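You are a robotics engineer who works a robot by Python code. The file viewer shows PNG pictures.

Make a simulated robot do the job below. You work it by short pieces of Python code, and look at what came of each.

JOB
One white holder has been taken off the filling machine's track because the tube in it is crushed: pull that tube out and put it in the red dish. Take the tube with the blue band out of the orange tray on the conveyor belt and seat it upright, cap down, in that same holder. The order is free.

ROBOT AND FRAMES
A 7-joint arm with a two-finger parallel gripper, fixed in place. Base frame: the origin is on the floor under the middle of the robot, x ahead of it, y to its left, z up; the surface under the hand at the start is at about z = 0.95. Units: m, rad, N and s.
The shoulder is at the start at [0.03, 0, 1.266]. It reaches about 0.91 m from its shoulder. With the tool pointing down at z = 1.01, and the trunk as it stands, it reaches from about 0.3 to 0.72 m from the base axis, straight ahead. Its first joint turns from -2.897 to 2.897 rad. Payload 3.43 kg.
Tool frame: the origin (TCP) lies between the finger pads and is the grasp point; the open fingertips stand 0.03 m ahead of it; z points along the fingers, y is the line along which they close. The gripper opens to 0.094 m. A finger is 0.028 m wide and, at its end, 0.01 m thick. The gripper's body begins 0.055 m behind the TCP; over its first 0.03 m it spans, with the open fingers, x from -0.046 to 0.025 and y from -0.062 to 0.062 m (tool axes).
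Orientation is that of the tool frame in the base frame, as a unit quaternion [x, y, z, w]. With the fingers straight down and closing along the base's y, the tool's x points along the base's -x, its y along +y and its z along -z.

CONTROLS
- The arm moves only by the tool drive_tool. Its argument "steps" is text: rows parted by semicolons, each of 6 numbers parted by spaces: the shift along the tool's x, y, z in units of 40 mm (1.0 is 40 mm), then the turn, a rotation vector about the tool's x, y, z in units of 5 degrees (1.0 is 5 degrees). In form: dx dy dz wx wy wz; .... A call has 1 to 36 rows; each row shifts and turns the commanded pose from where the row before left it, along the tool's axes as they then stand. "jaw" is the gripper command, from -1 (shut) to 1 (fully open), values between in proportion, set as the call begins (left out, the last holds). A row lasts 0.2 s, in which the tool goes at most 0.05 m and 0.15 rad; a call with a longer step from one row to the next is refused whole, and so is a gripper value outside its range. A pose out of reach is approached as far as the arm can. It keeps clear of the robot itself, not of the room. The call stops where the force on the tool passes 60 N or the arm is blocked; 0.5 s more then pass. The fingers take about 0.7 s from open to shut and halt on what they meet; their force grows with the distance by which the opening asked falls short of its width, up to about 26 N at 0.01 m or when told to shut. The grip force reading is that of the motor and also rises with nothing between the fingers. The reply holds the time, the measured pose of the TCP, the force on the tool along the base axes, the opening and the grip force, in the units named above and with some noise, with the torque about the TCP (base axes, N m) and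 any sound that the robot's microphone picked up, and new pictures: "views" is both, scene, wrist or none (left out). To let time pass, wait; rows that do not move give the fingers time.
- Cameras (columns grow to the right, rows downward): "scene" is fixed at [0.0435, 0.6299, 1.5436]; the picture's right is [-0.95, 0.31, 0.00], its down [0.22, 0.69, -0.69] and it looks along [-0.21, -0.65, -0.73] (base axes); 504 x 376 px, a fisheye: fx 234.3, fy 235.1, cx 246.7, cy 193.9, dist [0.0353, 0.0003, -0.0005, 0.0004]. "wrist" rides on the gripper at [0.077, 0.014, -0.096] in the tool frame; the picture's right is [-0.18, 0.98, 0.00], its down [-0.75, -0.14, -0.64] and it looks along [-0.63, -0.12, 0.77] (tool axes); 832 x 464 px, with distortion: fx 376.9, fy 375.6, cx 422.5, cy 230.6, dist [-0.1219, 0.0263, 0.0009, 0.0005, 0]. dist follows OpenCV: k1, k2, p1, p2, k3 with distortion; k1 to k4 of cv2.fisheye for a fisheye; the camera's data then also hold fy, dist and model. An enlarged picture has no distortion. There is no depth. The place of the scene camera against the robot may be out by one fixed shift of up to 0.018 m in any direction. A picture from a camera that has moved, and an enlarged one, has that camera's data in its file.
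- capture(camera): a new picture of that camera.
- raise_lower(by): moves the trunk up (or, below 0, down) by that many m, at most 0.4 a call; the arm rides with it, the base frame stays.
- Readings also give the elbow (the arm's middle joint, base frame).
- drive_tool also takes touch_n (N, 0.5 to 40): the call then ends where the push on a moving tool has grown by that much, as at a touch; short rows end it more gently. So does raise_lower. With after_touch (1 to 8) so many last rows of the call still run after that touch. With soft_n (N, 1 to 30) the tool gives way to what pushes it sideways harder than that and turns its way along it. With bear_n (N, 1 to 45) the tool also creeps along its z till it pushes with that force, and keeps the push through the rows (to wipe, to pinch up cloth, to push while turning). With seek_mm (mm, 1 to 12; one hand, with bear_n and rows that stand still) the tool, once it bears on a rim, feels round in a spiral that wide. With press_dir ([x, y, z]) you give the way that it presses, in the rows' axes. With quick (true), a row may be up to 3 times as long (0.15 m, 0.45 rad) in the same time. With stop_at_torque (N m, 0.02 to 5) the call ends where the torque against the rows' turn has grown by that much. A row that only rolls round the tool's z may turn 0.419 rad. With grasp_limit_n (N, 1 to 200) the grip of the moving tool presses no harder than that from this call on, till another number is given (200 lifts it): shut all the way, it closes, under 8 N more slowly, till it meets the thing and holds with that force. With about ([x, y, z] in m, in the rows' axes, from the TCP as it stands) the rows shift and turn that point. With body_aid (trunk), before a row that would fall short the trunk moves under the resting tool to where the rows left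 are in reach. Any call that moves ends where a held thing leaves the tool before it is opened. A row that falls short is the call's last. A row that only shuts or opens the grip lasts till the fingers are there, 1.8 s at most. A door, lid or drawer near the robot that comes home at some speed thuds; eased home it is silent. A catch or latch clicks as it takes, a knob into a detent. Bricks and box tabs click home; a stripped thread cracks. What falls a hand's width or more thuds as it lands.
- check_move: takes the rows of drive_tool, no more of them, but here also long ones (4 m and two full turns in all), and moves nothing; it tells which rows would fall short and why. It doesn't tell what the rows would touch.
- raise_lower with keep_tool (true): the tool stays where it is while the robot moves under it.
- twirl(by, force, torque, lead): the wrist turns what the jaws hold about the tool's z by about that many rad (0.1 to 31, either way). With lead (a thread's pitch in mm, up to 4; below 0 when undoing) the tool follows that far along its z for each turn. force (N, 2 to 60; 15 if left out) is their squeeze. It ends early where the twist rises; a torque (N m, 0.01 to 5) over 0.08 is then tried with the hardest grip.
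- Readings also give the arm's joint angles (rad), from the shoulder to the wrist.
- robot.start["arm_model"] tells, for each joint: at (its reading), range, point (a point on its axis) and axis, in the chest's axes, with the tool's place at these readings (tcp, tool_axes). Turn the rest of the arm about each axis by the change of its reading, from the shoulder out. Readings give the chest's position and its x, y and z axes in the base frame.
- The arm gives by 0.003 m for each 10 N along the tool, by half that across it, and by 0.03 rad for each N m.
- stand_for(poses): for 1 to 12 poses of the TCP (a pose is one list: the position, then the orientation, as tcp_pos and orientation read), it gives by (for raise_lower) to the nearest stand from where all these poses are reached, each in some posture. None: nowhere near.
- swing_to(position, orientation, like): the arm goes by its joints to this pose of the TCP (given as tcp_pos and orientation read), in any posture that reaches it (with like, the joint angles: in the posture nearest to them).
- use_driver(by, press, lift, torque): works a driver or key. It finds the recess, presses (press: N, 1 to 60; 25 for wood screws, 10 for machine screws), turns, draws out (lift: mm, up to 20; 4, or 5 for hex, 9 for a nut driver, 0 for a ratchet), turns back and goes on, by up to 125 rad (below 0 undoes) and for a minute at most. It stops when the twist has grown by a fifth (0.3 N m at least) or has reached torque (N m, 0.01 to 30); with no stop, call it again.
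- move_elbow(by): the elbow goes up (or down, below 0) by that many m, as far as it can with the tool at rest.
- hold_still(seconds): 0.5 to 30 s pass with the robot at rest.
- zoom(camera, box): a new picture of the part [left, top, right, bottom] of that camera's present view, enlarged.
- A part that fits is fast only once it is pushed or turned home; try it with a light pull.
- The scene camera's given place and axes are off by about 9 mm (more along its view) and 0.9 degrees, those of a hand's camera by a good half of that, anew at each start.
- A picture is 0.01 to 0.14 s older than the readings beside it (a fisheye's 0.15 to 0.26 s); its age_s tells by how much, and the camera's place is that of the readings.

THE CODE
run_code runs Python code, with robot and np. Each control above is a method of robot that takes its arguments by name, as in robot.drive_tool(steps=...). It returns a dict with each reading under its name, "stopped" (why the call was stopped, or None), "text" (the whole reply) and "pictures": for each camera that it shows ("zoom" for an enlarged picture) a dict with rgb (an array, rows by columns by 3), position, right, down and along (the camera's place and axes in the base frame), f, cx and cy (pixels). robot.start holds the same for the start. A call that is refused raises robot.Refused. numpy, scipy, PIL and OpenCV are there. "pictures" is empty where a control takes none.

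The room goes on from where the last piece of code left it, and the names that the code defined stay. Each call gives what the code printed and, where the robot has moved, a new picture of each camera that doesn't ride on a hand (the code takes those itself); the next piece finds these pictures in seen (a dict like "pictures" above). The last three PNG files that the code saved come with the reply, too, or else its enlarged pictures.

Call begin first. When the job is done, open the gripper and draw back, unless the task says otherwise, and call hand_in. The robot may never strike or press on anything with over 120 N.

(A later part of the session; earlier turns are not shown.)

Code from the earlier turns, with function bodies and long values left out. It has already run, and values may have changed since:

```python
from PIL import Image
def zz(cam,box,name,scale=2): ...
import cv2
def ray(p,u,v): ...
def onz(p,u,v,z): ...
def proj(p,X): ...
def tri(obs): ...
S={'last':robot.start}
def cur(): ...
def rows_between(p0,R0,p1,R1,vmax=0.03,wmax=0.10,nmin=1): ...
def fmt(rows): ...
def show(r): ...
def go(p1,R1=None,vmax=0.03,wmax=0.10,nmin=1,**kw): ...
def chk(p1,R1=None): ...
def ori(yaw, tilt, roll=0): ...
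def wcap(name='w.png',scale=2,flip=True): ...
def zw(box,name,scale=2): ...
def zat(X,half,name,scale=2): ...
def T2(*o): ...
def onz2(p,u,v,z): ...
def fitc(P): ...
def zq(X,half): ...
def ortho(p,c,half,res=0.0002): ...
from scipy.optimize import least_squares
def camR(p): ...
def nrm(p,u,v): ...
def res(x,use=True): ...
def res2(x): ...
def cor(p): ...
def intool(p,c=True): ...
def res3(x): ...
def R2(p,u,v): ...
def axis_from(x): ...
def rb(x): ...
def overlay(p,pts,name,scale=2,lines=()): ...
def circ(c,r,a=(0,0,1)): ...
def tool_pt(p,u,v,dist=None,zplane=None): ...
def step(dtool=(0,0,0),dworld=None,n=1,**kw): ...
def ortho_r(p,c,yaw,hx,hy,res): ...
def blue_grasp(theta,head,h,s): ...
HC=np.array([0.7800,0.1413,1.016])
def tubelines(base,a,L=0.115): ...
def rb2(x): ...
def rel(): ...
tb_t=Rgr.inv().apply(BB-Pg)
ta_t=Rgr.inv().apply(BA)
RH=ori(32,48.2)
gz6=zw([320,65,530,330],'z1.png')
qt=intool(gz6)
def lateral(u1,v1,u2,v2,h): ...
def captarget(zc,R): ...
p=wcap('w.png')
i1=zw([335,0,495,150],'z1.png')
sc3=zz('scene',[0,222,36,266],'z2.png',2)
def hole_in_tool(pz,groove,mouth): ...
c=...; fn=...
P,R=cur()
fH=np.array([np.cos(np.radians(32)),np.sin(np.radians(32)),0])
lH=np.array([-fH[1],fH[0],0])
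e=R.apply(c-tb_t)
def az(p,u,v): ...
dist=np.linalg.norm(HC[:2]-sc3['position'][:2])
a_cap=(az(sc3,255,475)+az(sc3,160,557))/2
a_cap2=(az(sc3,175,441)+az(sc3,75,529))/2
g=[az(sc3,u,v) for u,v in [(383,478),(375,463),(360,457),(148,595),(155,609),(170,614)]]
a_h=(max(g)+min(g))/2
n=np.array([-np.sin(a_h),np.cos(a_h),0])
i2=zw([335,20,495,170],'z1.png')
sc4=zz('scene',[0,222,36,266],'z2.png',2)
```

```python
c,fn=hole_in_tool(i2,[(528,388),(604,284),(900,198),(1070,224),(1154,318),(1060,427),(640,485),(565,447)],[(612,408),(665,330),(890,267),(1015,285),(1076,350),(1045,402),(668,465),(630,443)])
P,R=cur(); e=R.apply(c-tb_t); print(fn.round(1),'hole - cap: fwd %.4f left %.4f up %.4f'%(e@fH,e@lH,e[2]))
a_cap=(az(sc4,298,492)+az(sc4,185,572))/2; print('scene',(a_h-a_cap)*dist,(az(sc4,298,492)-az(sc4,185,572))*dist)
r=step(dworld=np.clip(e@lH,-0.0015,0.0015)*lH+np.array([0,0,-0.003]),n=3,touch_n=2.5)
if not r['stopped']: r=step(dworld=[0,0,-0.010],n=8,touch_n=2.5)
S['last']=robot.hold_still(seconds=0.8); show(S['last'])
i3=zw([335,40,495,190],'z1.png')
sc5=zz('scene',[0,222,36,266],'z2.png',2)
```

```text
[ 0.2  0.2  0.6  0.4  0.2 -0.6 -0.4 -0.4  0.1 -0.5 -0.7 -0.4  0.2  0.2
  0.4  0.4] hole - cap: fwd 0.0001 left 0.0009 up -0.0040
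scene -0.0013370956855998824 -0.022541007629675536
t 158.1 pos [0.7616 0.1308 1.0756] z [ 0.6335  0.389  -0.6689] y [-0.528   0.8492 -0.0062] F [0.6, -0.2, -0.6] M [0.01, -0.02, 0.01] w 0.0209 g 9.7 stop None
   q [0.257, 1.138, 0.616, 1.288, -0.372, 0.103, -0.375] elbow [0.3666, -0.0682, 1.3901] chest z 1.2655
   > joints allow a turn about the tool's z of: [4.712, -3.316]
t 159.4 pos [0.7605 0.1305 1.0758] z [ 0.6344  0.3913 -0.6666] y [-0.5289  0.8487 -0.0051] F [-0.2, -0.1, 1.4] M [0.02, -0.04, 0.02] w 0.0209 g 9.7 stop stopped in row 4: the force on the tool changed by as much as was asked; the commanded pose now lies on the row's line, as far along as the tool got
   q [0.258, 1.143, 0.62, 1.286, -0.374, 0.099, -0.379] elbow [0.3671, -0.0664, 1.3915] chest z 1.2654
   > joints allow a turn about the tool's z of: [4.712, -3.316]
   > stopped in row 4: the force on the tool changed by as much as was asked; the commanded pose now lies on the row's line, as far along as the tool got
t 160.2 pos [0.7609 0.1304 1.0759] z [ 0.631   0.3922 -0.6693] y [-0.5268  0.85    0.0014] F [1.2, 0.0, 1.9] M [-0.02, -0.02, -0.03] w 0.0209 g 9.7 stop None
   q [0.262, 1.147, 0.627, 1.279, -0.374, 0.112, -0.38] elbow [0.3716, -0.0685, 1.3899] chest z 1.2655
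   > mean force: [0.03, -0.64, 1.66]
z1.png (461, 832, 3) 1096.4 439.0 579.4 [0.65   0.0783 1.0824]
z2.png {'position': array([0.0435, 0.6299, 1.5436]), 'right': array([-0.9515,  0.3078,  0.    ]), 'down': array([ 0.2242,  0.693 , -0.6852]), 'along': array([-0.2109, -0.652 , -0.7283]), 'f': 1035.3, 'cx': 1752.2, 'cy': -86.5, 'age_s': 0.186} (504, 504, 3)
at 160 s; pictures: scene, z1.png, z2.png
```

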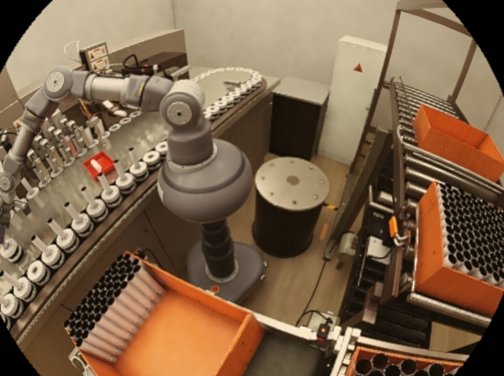

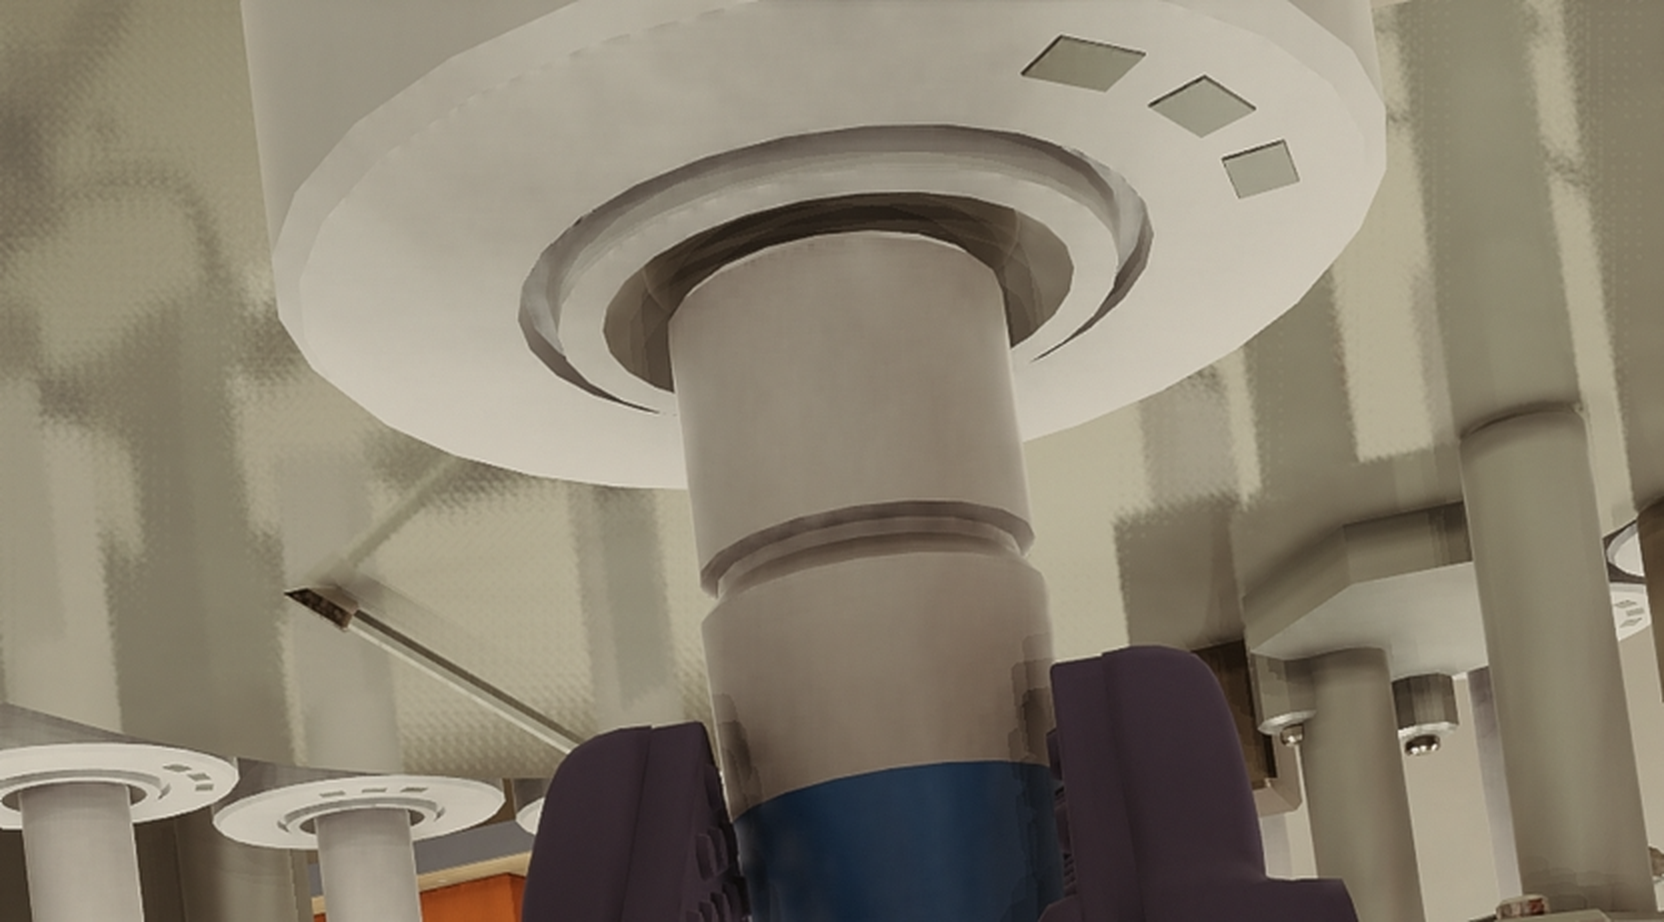

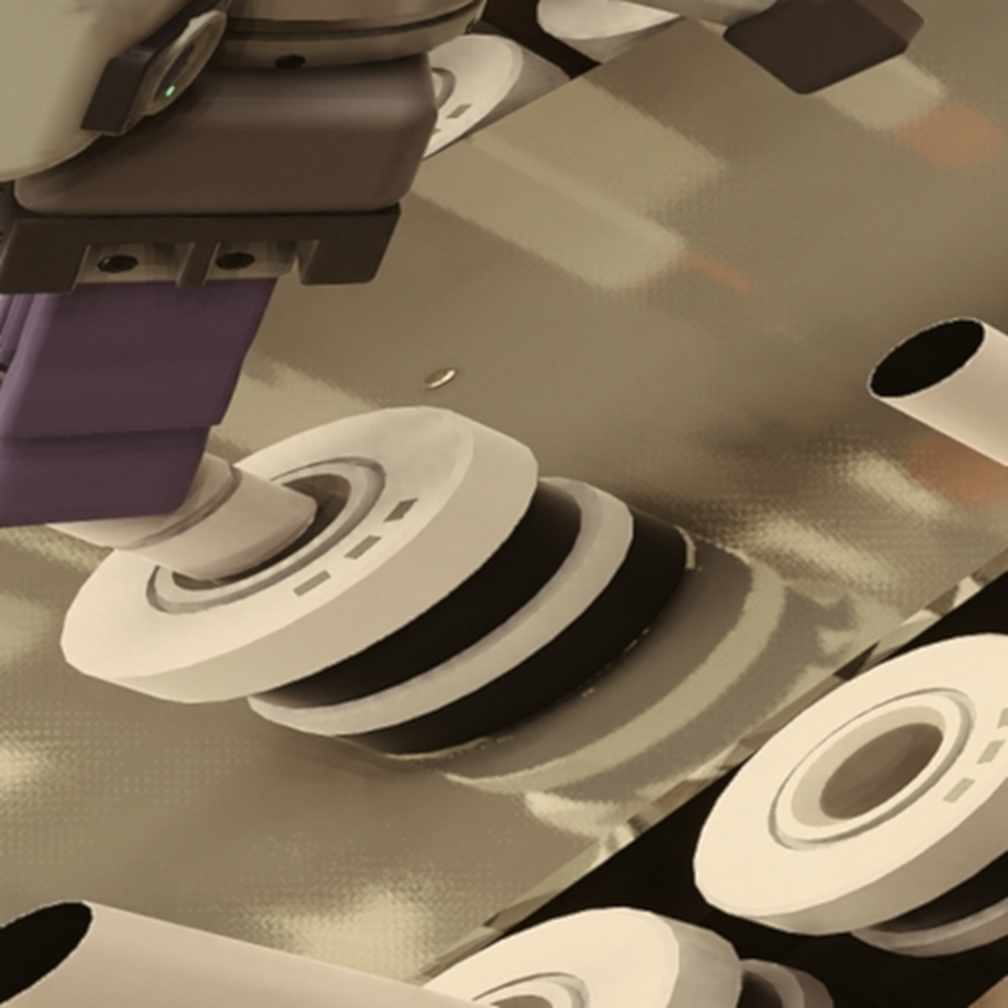

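```python
c,fn=hole_in_tool(i3,[(519,312),(580,218),(900,125),(1070,148),(1154,235),(1060,340),(630,405),(555,370)],[(603,330),(660,254),(890,192),(1015,208),(1073,270),(1043,320),(668,388),(622,365)])
P,R=cur(); e=R.apply(c-tb_t); print(fn.round(1),'hole - cap: fwd %.4f left %.4f up %.4f'%(e@fH,e@lH,e[2]))
Fs=[];Ms=[]
for k in range(16):
    r=robot.hold_still(seconds=0.5); Fs.append(r['contact_force']); Ms.append(r['moment'])
S['last']=r
print(np.mean(Fs,0),np.mean(Ms,0),np.std(Ms,0)/4); show(r)
# rectify the scene view in azimuth (columns) and elevation (rows) about the vertical
def azimg(p,a0,half=0.035,res=0.0001):
    s=np.arange(-half,half,res); zs=np.arange(1.06,0.985,-res)
    Sg,Zg=np.meshgrid(s,zs); a=a0+Sg/dist
    X=np.stack([p['position'][0]+dist*np.cos(a),p['position'][1]+dist*np.sin(a),Zg],-1).reshape(-1,3)
    uv=proj(p,X).reshape(*Sg.shape,2).astype(np.float32)
    im=cv2.remap(p['rgb'],uv[...,0],uv[...,1],cv2.INTER_CUBIC).copy()
    for g in (-0.0213,-0.0115,0,0.0115,0.0213):
        u=int(round((g+half)/res)); im[::6,u]=(255,0,0); im[1::6,u]=(255,0,0)
    return im
Image.fromarray(np.hstack([azimg(sc4,a_h),azimg(sc5,a_h)])).save('o.png')
```

```text
[-2.  -1.7 -1.6 -1.7 -2.  -2.4 -2.4 -2.2  2.   2.3  2.4  2.3  1.9  1.7
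  1.6  1.8] hole - cap: fwd -0.1679 left 0.0142 up 0.0659
[-0.15    0.1375  1.3562] [ 0.0044 -0.0375  0.    ] [0.0031 0.0049 0.0064]
t 168.4 pos [0.7608 0.1304 1.0759] z [ 0.631   0.3922 -0.6693] y [-0.5268  0.85    0.0014] F [0.1, 0.1, 2.0] M [0.02, 0.0, -0.02] w 0.0209 g 8.6 stop None
   q [0.262, 1.147, 0.627, 1.279, -0.374, 0.112, -0.38] elbow [0.3716, -0.0685, 1.3899] chest z 1.2655
   > mean force: [-0.33, -0.16, 1.25]
at 168 s; pictures: scene, o.png
```

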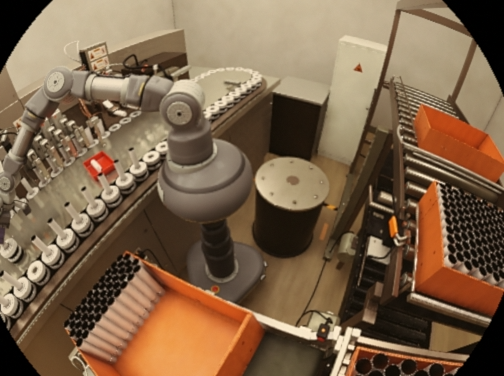

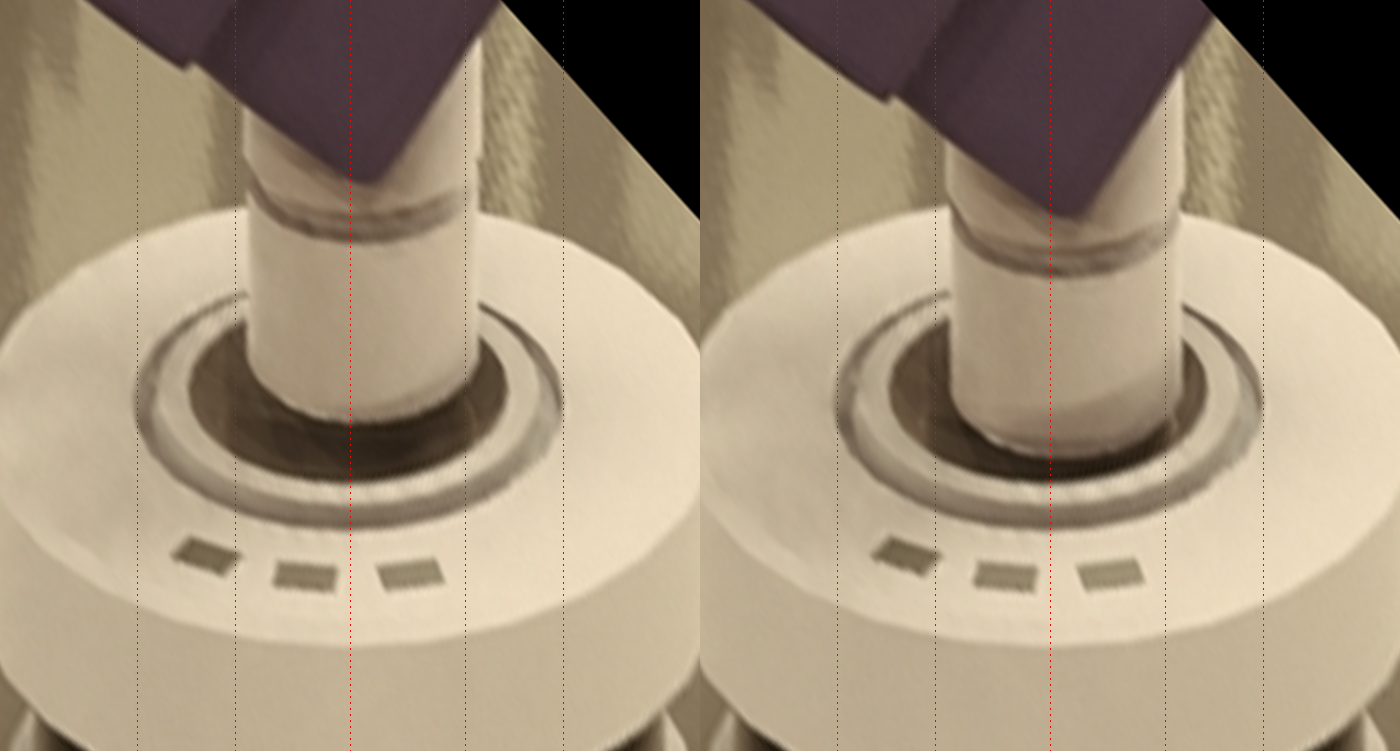

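```python
def hole_in_tool(pz,groove,mouth,h0=0.0):
    qt=intool(pz); P,R=cur(); up=R.inv().apply([0,0,1.0])
    def rr(c):
        out=[]
        for pts,r,dz in ((groove,0.0213,0),(mouth,0.0159,0.0006)):
            for u,v in pts:
                o,d=R2(qt,u,v); cc=c+dz*up; X=o+d*((cc-o)@up)/(d@up); out.append(np.linalg.norm(X-cc)-r)
        return np.array(out)*1000
    s=least_squares(rr,tb_t-h0*up,x_scale=0.001,bounds=(tb_t-h0*up-0.012,tb_t-h0*up+0.012)); return s.x,s.fun
c,fn=hole_in_tool(i3,[(519,312),(580,218),(900,125),(1070,148),(1154,235),(1060,340),(630,405),(555,370)],[(603,330),(660,254),(890,192),(1015,208),(1073,270),(1043,320),(668,388),(622,365)])
P,R=cur(); e=R.apply(c-tb_t); print(fn.round(1),'hole - cap: fwd %.4f left %.4f up %.4f'%(e@fH,e@lH,e[2]))
step(dworld=[0,0,0.002],n=2)
step(dworld=-0.002*fH,n=3)
S['last']=robot.hold_still(seconds=0.8); show(S['last'])
i4=zw([335,40,495,190],'z1.png')
sc6=zz('scene',[0,222,36,266],'z2.png',2)
Image.fromarray(np.hstack([azimg(sc5,a_h),azimg(sc6,a_h)])).save('z2.png')
```

```text
[ 0.1  0.4  0.4  0.4  0.3 -0.9 -0.4 -0.3  0.1 -0.6 -0.8 -0.3  0.2  0.3
  0.3  0.3] hole - cap: fwd 0.0003 left 0.0001 up -0.0010
t 169.1 pos [0.7612 0.1314 1.0766] z [ 0.6298  0.392  -0.6706] y [-0.527   0.8499  0.0019] F [0.3, 0.3, -0.5] M [0.02, 0.0, 0.0] w 0.0209 g 9.3 stop None
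   q [0.26, 1.141, 0.625, 1.283, -0.372, 0.113, -0.377] elbow [0.3684, -0.069, 1.3885] chest z 1.2654
   > joints allow a turn about the tool's z of: [4.712, -3.316]
t 170.0 pos [0.7601 0.1305 1.0775] z [ 0.631   0.3922 -0.6693] y [-0.5268  0.85    0.0014] F [0.7, -0.3, -0.5] M [-0.01, 0.01, -0.02] w 0.0209 g 9.9 stop None
   q [0.264, 1.14, 0.625, 1.288, -0.372, 0.11, -0.379] elbow [0.3668, -0.0702, 1.389] chest z 1.2655
   > joints allow a turn about the tool's z of: [4.712, -3.316]
t 170.8 pos [0.7601 0.1304 1.0775] z [ 0.631   0.3922 -0.6693] y [-0.5268  0.85    0.0014] F [0.1, 0.2, -0.6] M [0.01, -0.01, 0.04] w 0.0209 g 9.5 stop None
   q [0.265, 1.14, 0.627, 1.288, -0.372, 0.11, -0.379] elbow [0.3663, -0.0675, 1.3928] chest z 1.2655
   > mean force: [0.12, -0.02, -0.48]
z1.png (461, 832, 3) 1096.4 439.0 579.4 [0.6498 0.0778 1.085 ]
z2.png {'position': array([0.0435, 0.6299, 1.5436]), 'right': array([-0.9515,  0.3078,  0.    ]), 'down': array([ 0.2242,  0.693 , -0.6852]), 'along': array([-0.2109, -0.652 , -0.7283]), 'f': 1035.3, 'cx': 1752.2, 'cy': -86.5, 'age_s': 0.199} (504, 504, 3)
at 171 s; pictures: scene, z1.png, z2.png
```

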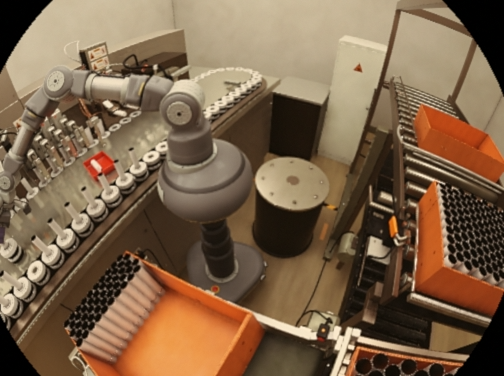

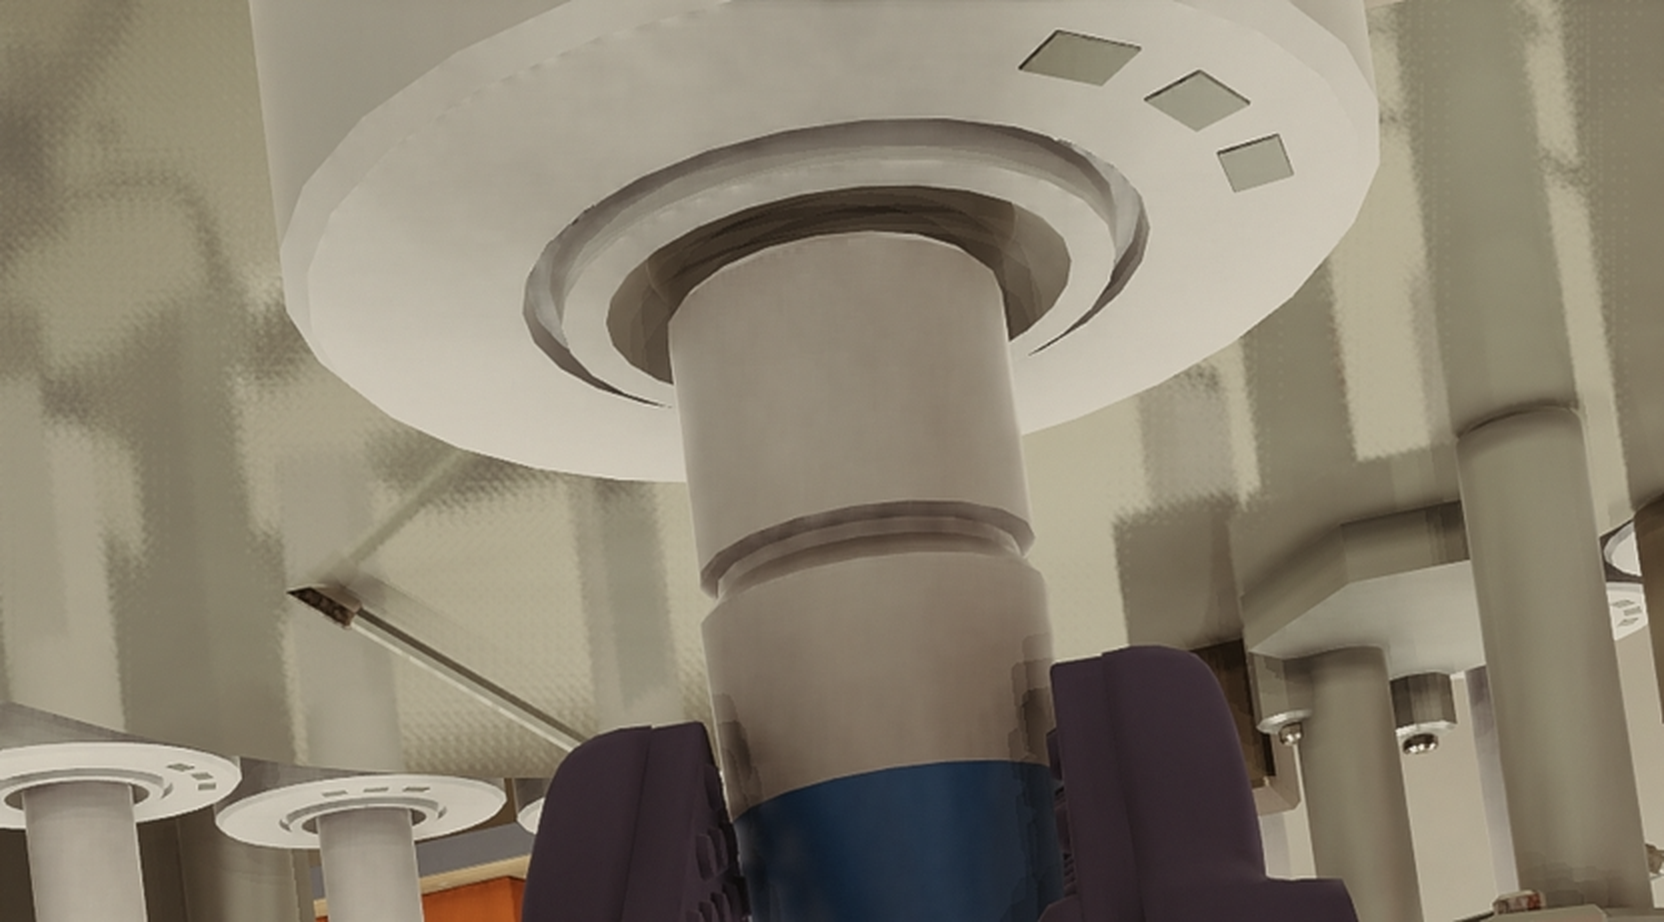

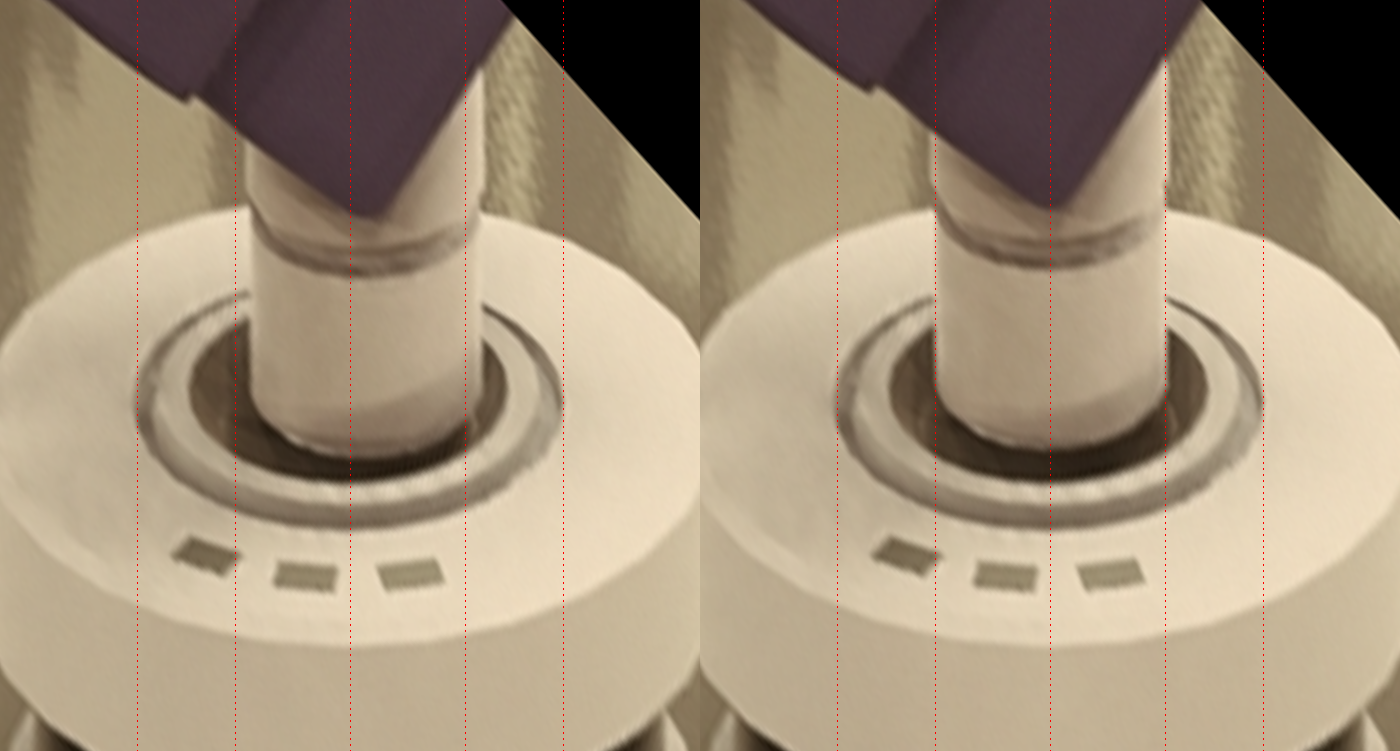

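```python
r=step(dworld=[0,0,-0.012],n=10,touch_n=3)
S['last']=robot.hold_still(seconds=1.0); show(S['last'])
i5=zw([335,60,495,210],'z1.png')
sc7=zz('scene',[0,222,36,266],'z2.png',2)
Image.fromarray(np.hstack([azimg(sc6,a_h),azimg(sc7,a_h)])).save('z2.png')
```

```text
t 173.2 pos [0.76   0.1298 1.0641] z [ 0.6286  0.3942 -0.6704] y [-0.5291  0.8485  0.0029] F [0.2, -0.6, -0.7] M [0.02, 0.01, -0.03] w 0.0209 g 9.5 stop None
   q [0.262, 1.162, 0.623, 1.281, -0.377, 0.096, -0.384] elbow [0.3709, -0.0693, 1.3824] chest z 1.2655
   > joints allow a turn about the tool's z of: [4.712, -3.316]
t 174.2 pos [0.7601 0.1298 1.0643] z [ 0.631   0.3922 -0.6693] y [-0.5268  0.85    0.0014] F [-0.6, -0.4, -0.2] M [0.0, 0.02, -0.01] w 0.0209 g 9.7 stop None
   q [0.262, 1.162, 0.623, 1.281, -0.377, 0.096, -0.384] elbow [0.3709, -0.0693, 1.3824] chest z 1.2655
   > mean force: [-0.07, -0.16, -0.44]
z1.png (461, 832, 3) 1110.6 439.2 521.7 [0.6484 0.0786 1.0725]
z2.png {'position': array([0.0435, 0.6299, 1.5436]), 'right': array([-0.9515,  0.3078,  0.    ]), 'down': array([ 0.2242,  0.693 , -0.6852]), 'along': array([-0.2109, -0.652 , -0.7283]), 'f': 1035.3, 'cx': 1752.2, 'cy': -86.5, 'age_s': 0.191} (504, 504, 3)
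at 174 s; pictures: scene, z1.png, z2.png
```

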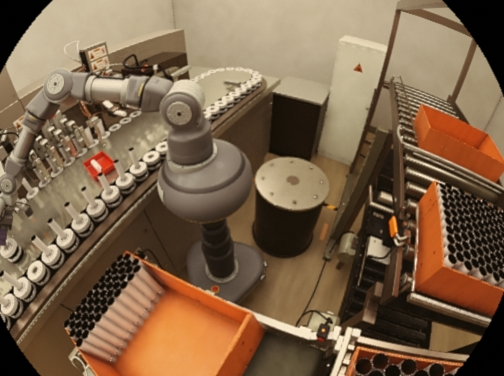

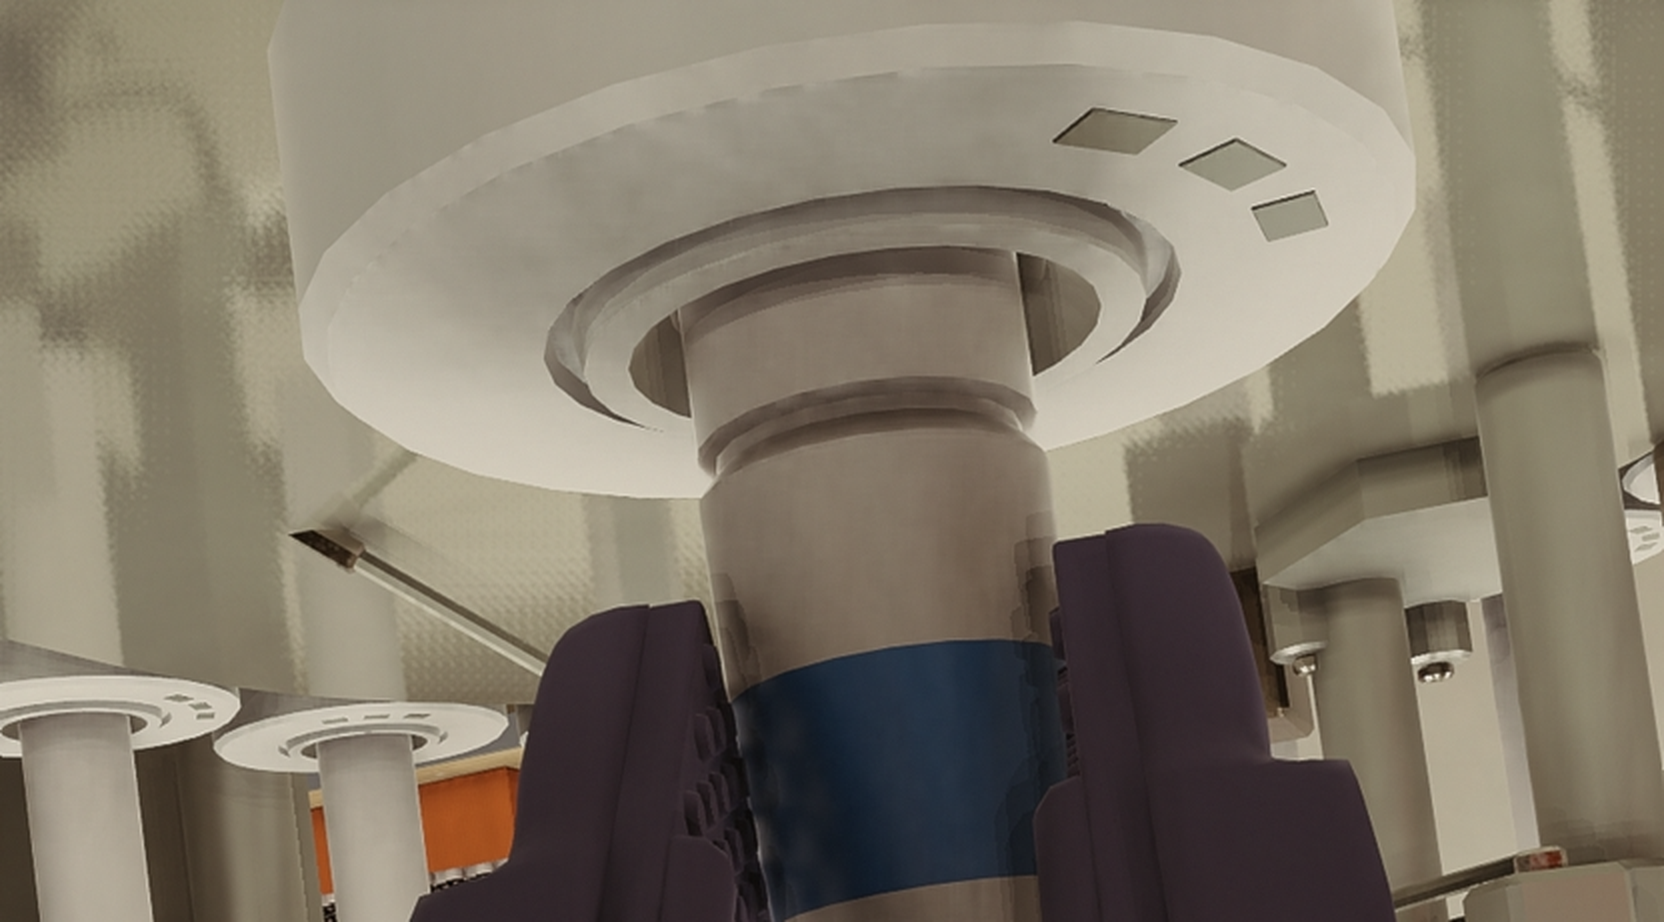

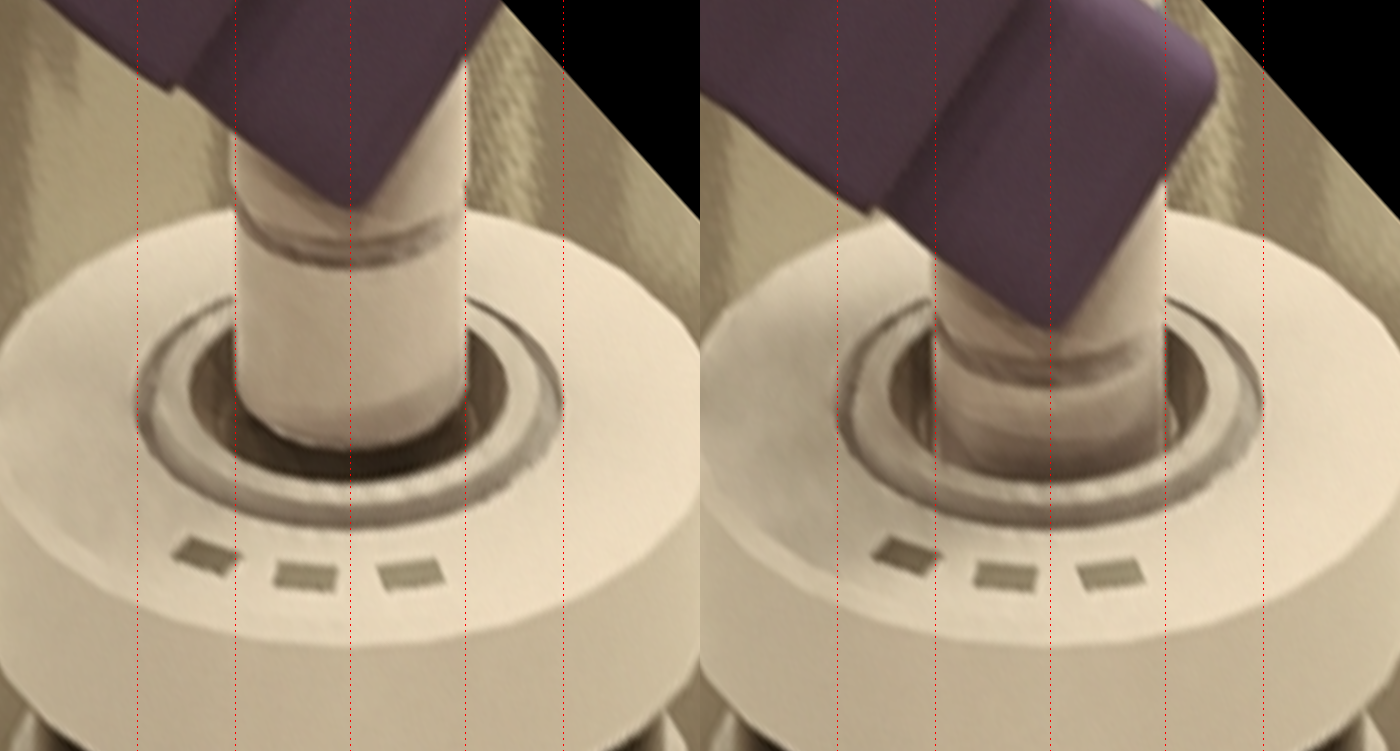

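```python
r=step(dworld=0.0004*lH+np.array([0,0,-0.003]),n=3,touch_n=3)
if not r['stopped']: r=step(dworld=[0,0,-0.012],n=12,touch_n=3)
S['last']=robot.hold_still(seconds=1.5); show(S['last'])
i6=zw([335,80,495,230],'z1.png')
sc8=zz('scene',[0,222,36,266],'z2.png',2)
Image.fromarray(np.hstack([azimg(sc7,a_h),azimg(sc8,a_h)])).save('z2.png')
```

```text
t 175.1 pos [0.7602 0.1301 1.0612] z [ 0.631   0.3922 -0.6693] y [-0.5268  0.85    0.0014] F [-1.0, 0.4, -0.3] M [-0.03, -0.01, -0.01] w 0.0209 g 9.3 stop None
   q [0.262, 1.166, 0.621, 1.283, -0.377, 0.091, -0.386] elbow [0.3723, -0.0658, 1.3803] chest z 1.2655
   > joints allow a turn about the tool's z of: [4.712, -3.316]
t 178.2 pos [0.7605 0.1302 1.0525] z [ 0.6298  0.392  -0.6706] y [-0.527   0.8499  0.0019] F [0.3, 0.4, 0.8] M [0.02, 0.01, -0.01] w 0.0209 g 9.5 stop stopped in row 12: the force on the tool changed by as much as was asked; the commanded pose now lies on the row's line, as far along as the tool got
   q [0.26, 1.185, 0.62, 1.274, -0.38, 0.082, -0.389] elbow [0.3722, -0.0678, 1.3716] chest z 1.2654
   > joints allow a turn about the tool's z of: [4.887, -3.316]
   > stopped in row 12: the force on the tool changed by as much as was asked; the commanded pose now lies on the row's line, as far along as the tool got
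t 179.7 pos [0.7605 0.1302 1.0525] z [ 0.6298  0.392  -0.6706] y [-0.527   0.8499  0.0019] F [-0.4, 0.2, 1.5] M [0.01, -0.01, 0.02] w 0.0209 g 9.1 stop None
   q [0.26, 1.185, 0.62, 1.274, -0.38, 0.082, -0.389] elbow [0.3722, -0.0678, 1.3716] chest z 1.2655
   > mean force: [0.08, 0.22, 1.42]
z1.png (461, 832, 3) 1121.5 439.3 462.4 [0.6481 0.0779 1.0607]
z2.png {'position': array([0.0435, 0.6299, 1.5436]), 'right': array([-0.9515,  0.3078,  0.    ]), 'down': array([ 0.2242,  0.693 , -0.6852]), 'along': array([-0.2109, -0.652 , -0.7283]), 'f': 1035.3, 'cx': 1752.2, 'cy': -86.5, 'age_s': 0.207} (504, 504, 3)
at 180 s; pictures: scene, z1.png, z2.png
```

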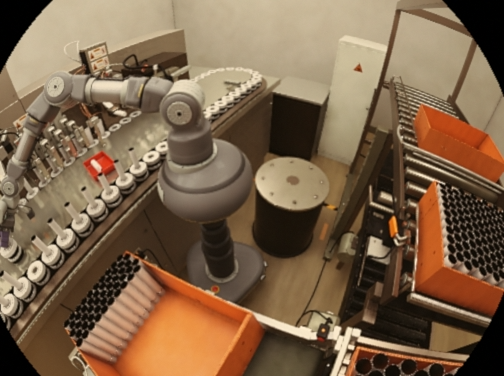

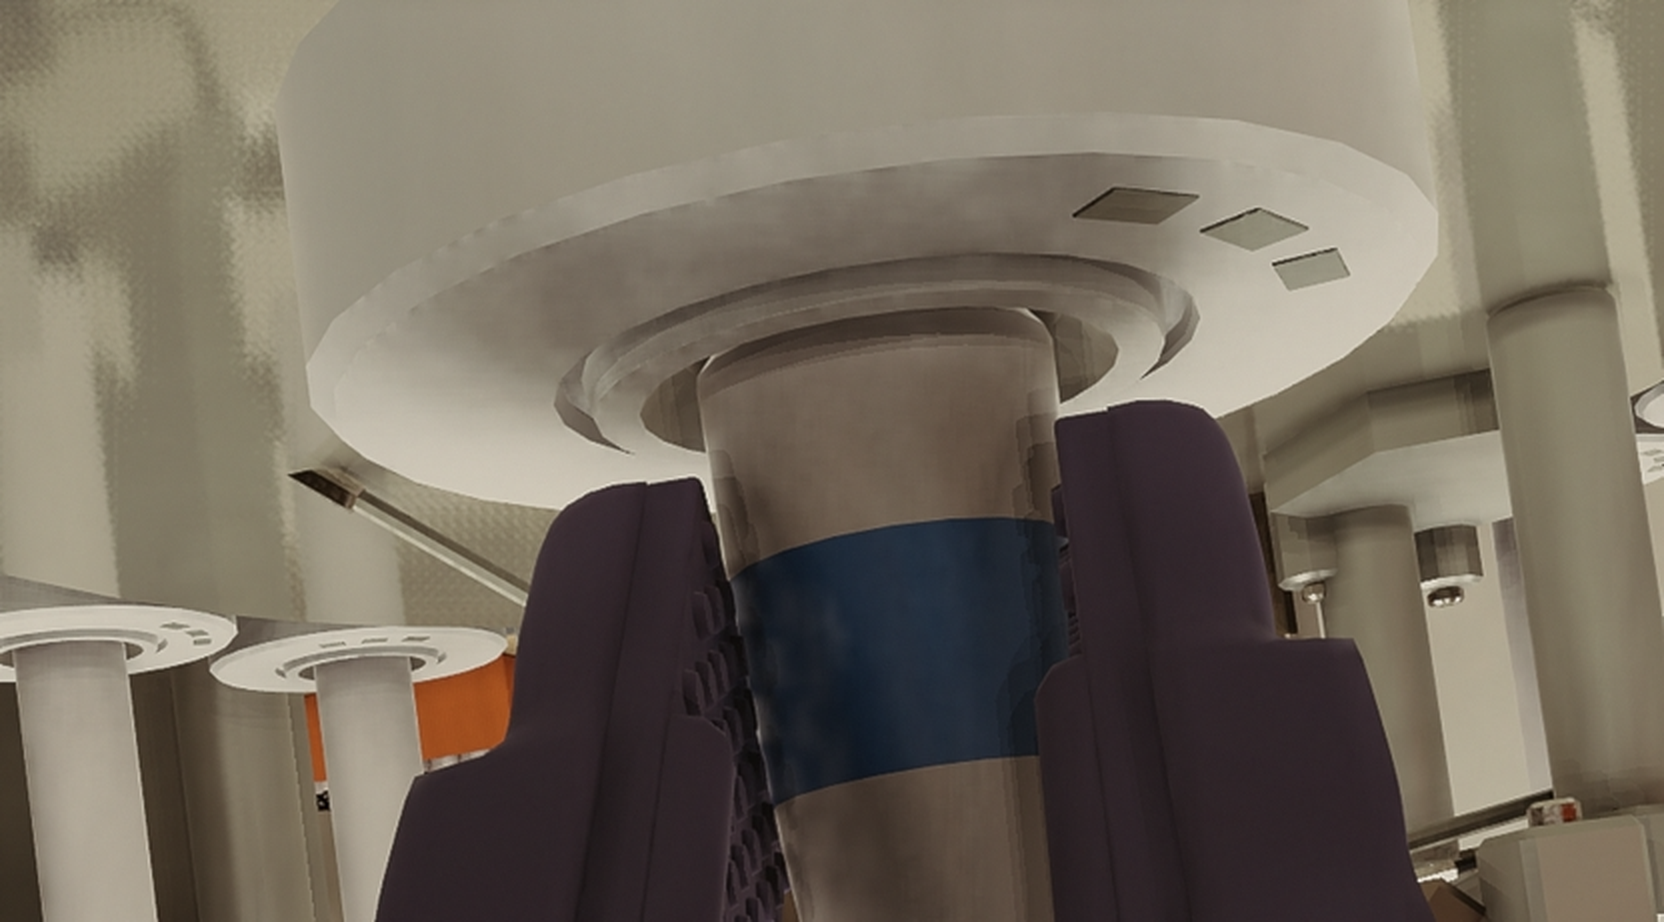

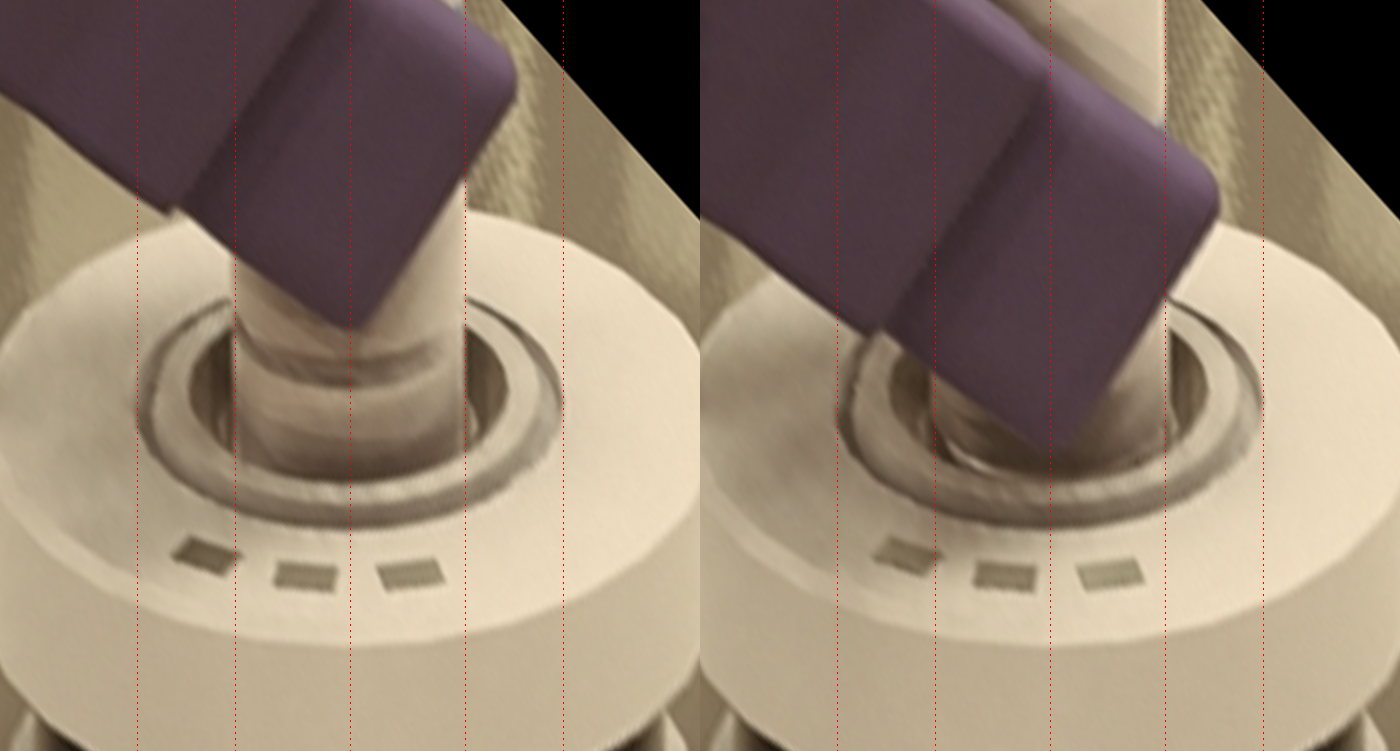

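```python
r=step(dworld=[0,0,-0.002],n=4,touch_n=4)
S['last']=robot.hold_still(seconds=1.0); show(S['last'])
i7=zw([335,80,495,230],'z1.png',1)
step(n=1,jaw=-0.35)
S['last']=robot.hold_still(seconds=0.8)
step(n=1,jaw=0.5)
S['last']=robot.hold_still(seconds=1.0); show(S['last'])
p=wcap('w.png')
```

```text
t 180.8 pos [0.7602 0.1303 1.0524] z [ 0.6314  0.3951 -0.6672] y [-0.5292  0.8485  0.0016] F [-1.4, 0.3, 4.8] M [0.1, -0.03, 0.03] w 0.0209 g 9.7 stop None
   q [0.26, 1.187, 0.621, 1.274, -0.38, 0.08, -0.391] elbow [0.3707, -0.0709, 1.373] chest z 1.2655
   > joints allow a turn about the tool's z of: [4.887, -3.316]
t 181.8 pos [0.7605 0.1302 1.0523] z [ 0.6308  0.3968 -0.6669] y [-0.5298  0.8481  0.0034] F [-0.7, 0.7, 5.7] M [0.1, -0.03, -0.02] w 0.0209 g 9.6 stop None
   q [0.262, 1.189, 0.625, 1.272, -0.382, 0.08, -0.393] elbow [0.3693, -0.0671, 1.3746] chest z 1.2655
   > mean force: [-1.43, 0.15, 5.71]
z1.png (461, 832, 3) 1121.5 439.3 462.4 [0.649  0.0789 1.0594]
t 183.4 pos [0.7598 0.1304 1.0518] z [ 0.6305  0.3989 -0.6659] y [-0.5309  0.8474  0.0049] F [-0.4, -0.4, -0.3] M [-0.02, 0.02, 0.0] w 0.0309 g 0.0 stop None
   q [0.264, 1.189, 0.627, 1.276, -0.382, 0.079, -0.393] elbow [0.3729, -0.0705, 1.374] chest z 1.2655
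   > mean force: [-0.13, -0.17, 0.67]
   > joints allow a turn about the tool's z of: [4.887, -3.316]
t 185.0 pos [0.7597 0.1312 1.0528] z [ 0.6301  0.3984 -0.6665] y [-0.5305  0.8477  0.0052] F [-0.1, 0.4, 0.3] M [0.03, -0.03, 0.01] w 0.07 g 0.0 stop None
   q [0.264, 1.185, 0.625, 1.279, -0.382, 0.077, -0.393] elbow [0.3723, -0.0685, 1.3753] chest z 1.2655
   > mean force: [-0.12, -0.08, 0.17]
   > joints allow a turn about the tool's z of: [4.887, -3.316]
t 186.0 pos [0.7597 0.1312 1.0527] z [ 0.6301  0.3984 -0.6665] y [-0.5305  0.8477  0.0052] F [0.6, -0.1, -0.6] M [-0.02, -0.01, -0.02] w 0.07 g 0.0 stop None
   q [0.264, 1.185, 0.625, 1.278, -0.382, 0.077, -0.393] elbow [0.3723, -0.0685, 1.3753] chest z 1.2655
   > mean force: [-0.02, -0.33, 0.1]
at 186 s; pictures: scene, z1.png, w.png
```

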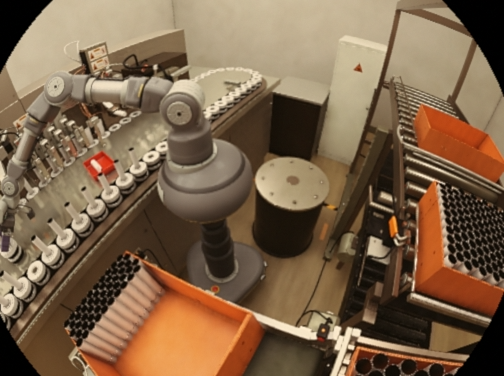

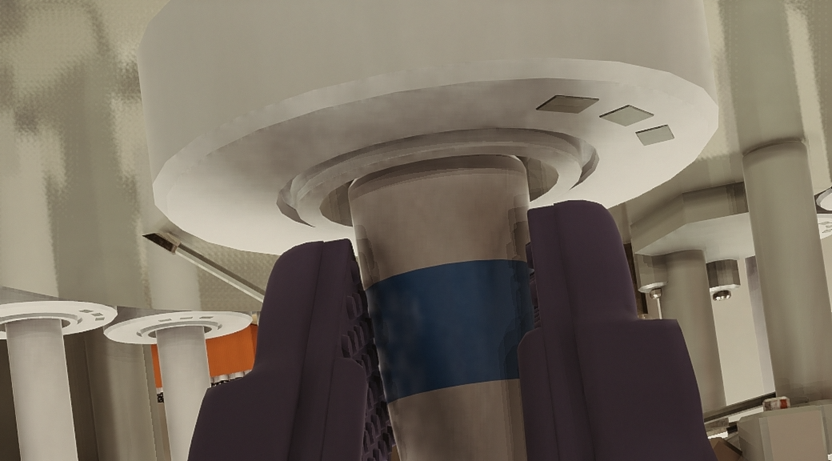

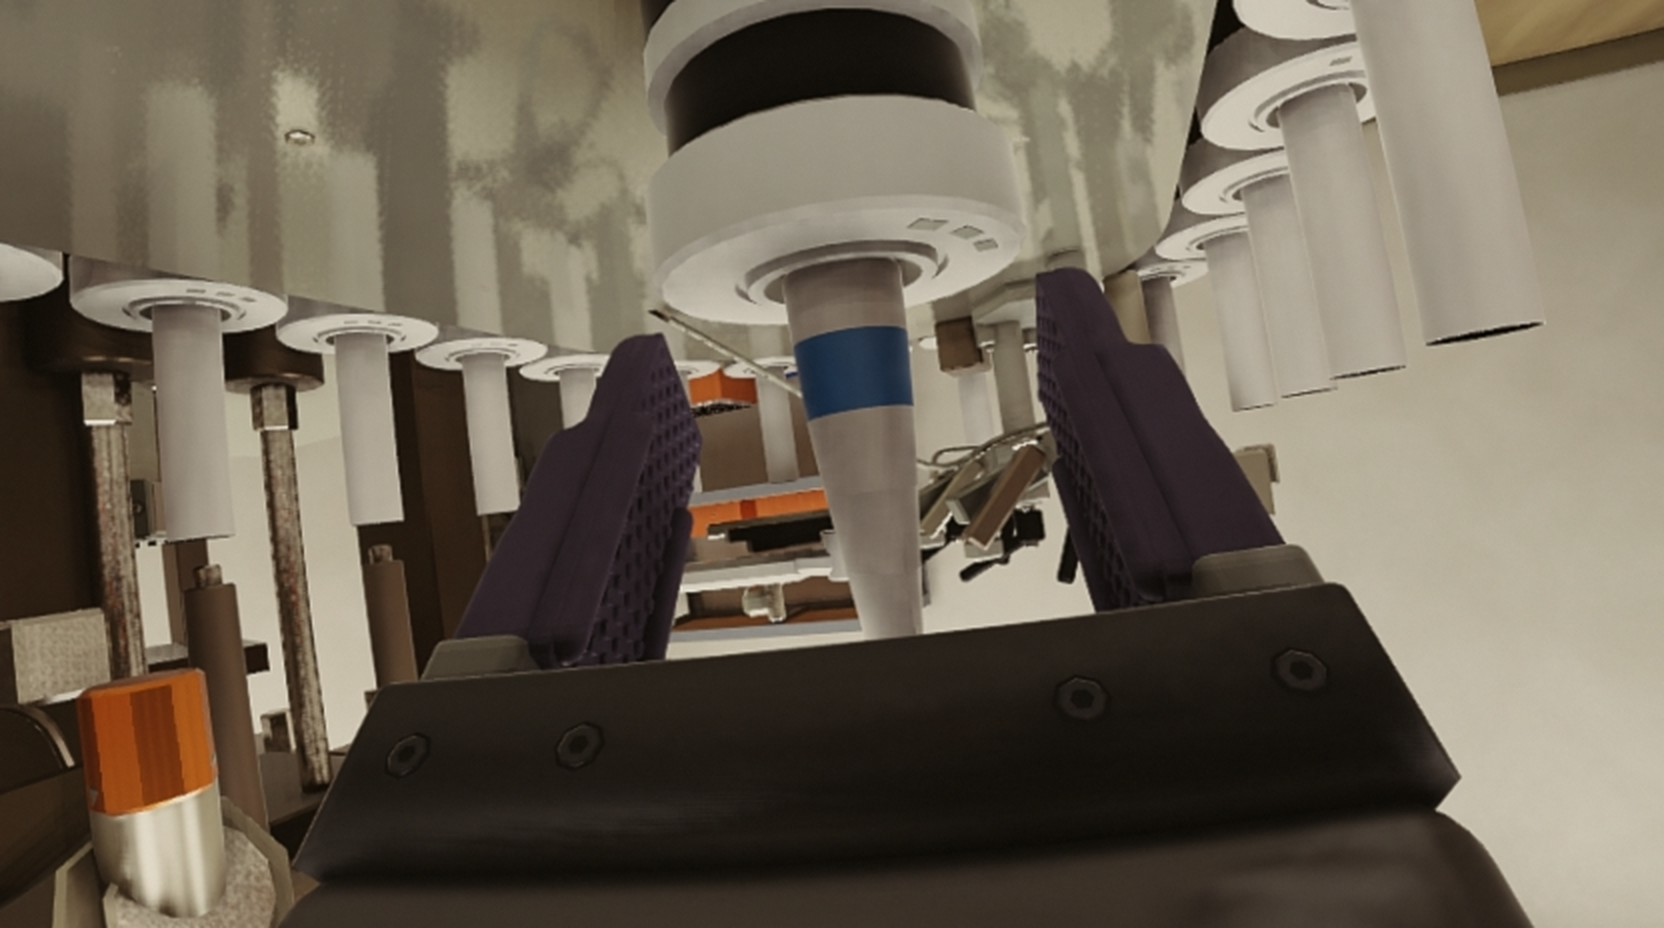

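```python
P,R=cur(); zt_=R.as_matrix()[:,2]
go(P-0.07*zt_+[0,0,0.005],R,vmax=0.008)
go([0.66,0.05,1.18],ori(28,28),vmax=0.015,wmax=0.06,jaw=1)
S['last']=robot.hold_still(seconds=1.0)
k1=zat([HC[0],HC[1],1.045],90,'z1.png')
go([0.65,0.18,1.20],ori(-8,18),vmax=0.02,wmax=0.08)
S['last']=robot.hold_still(seconds=1.0)
k2=zat([HC[0],HC[1],1.045],90,'z2.png')
```

```text
t 188.7 pos [0.7169 0.1034 1.1022] z [ 0.6293  0.3915 -0.6713] y [-0.5293  0.8484 -0.0014] F [0.1, -0.6, 0.4] M [-0.02, -0.03, 0.01] w 0.07 g 0.1 stop None
   q [0.372, 1.002, 0.648, 1.524, -0.367, 0.038, -0.377] elbow [0.3381, -0.0949, 1.4391] chest z 1.2655
   > joints allow a turn about the tool's z of: [5.061, -3.491]
t 190.8 pos [0.6599 0.0506 1.1823] z [ 0.4173  0.2198 -0.8818] y [-0.4681  0.8837 -0.0013] F [-0.5, 0.4, 0.1] M [-0.01, -0.02, 0.02] w 0.0941 g 0.1 stop None
   q [0.365, 0.723, 0.565, 1.552, -0.288, 0.515, -0.271] elbow [0.284, -0.0737, 1.5155] chest z 1.2654
   > joints allow a turn about the tool's z of: [4.189, -3.316]
z1.png (461, 832, 3) 917.2 304.5 467.0 [0.5546 0.0107 1.2297]
t 194.1 pos [0.651  0.1788 1.201 ] z [ 0.3078 -0.0433 -0.9504] y [ 0.1394  0.9902 -0.    ] F [-0.4, 0.4, 0.4] M [-0.01, -0.03, 0.0] w 0.0941 g 0.0 stop None
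   q [-0.246, 0.731, 0.131, 1.309, -0.309, 0.846, 0.648] elbow [0.2909, 0.0728, 1.5107] chest z 1.2655
   > joints allow a turn about the tool's z of: [3.142, -4.014]
z2.png (461, 832, 3) 932.8 430.4 417.3 [0.5515 0.2065 1.2676]
at 195 s; pictures: scene, z1.png, z2.png
```

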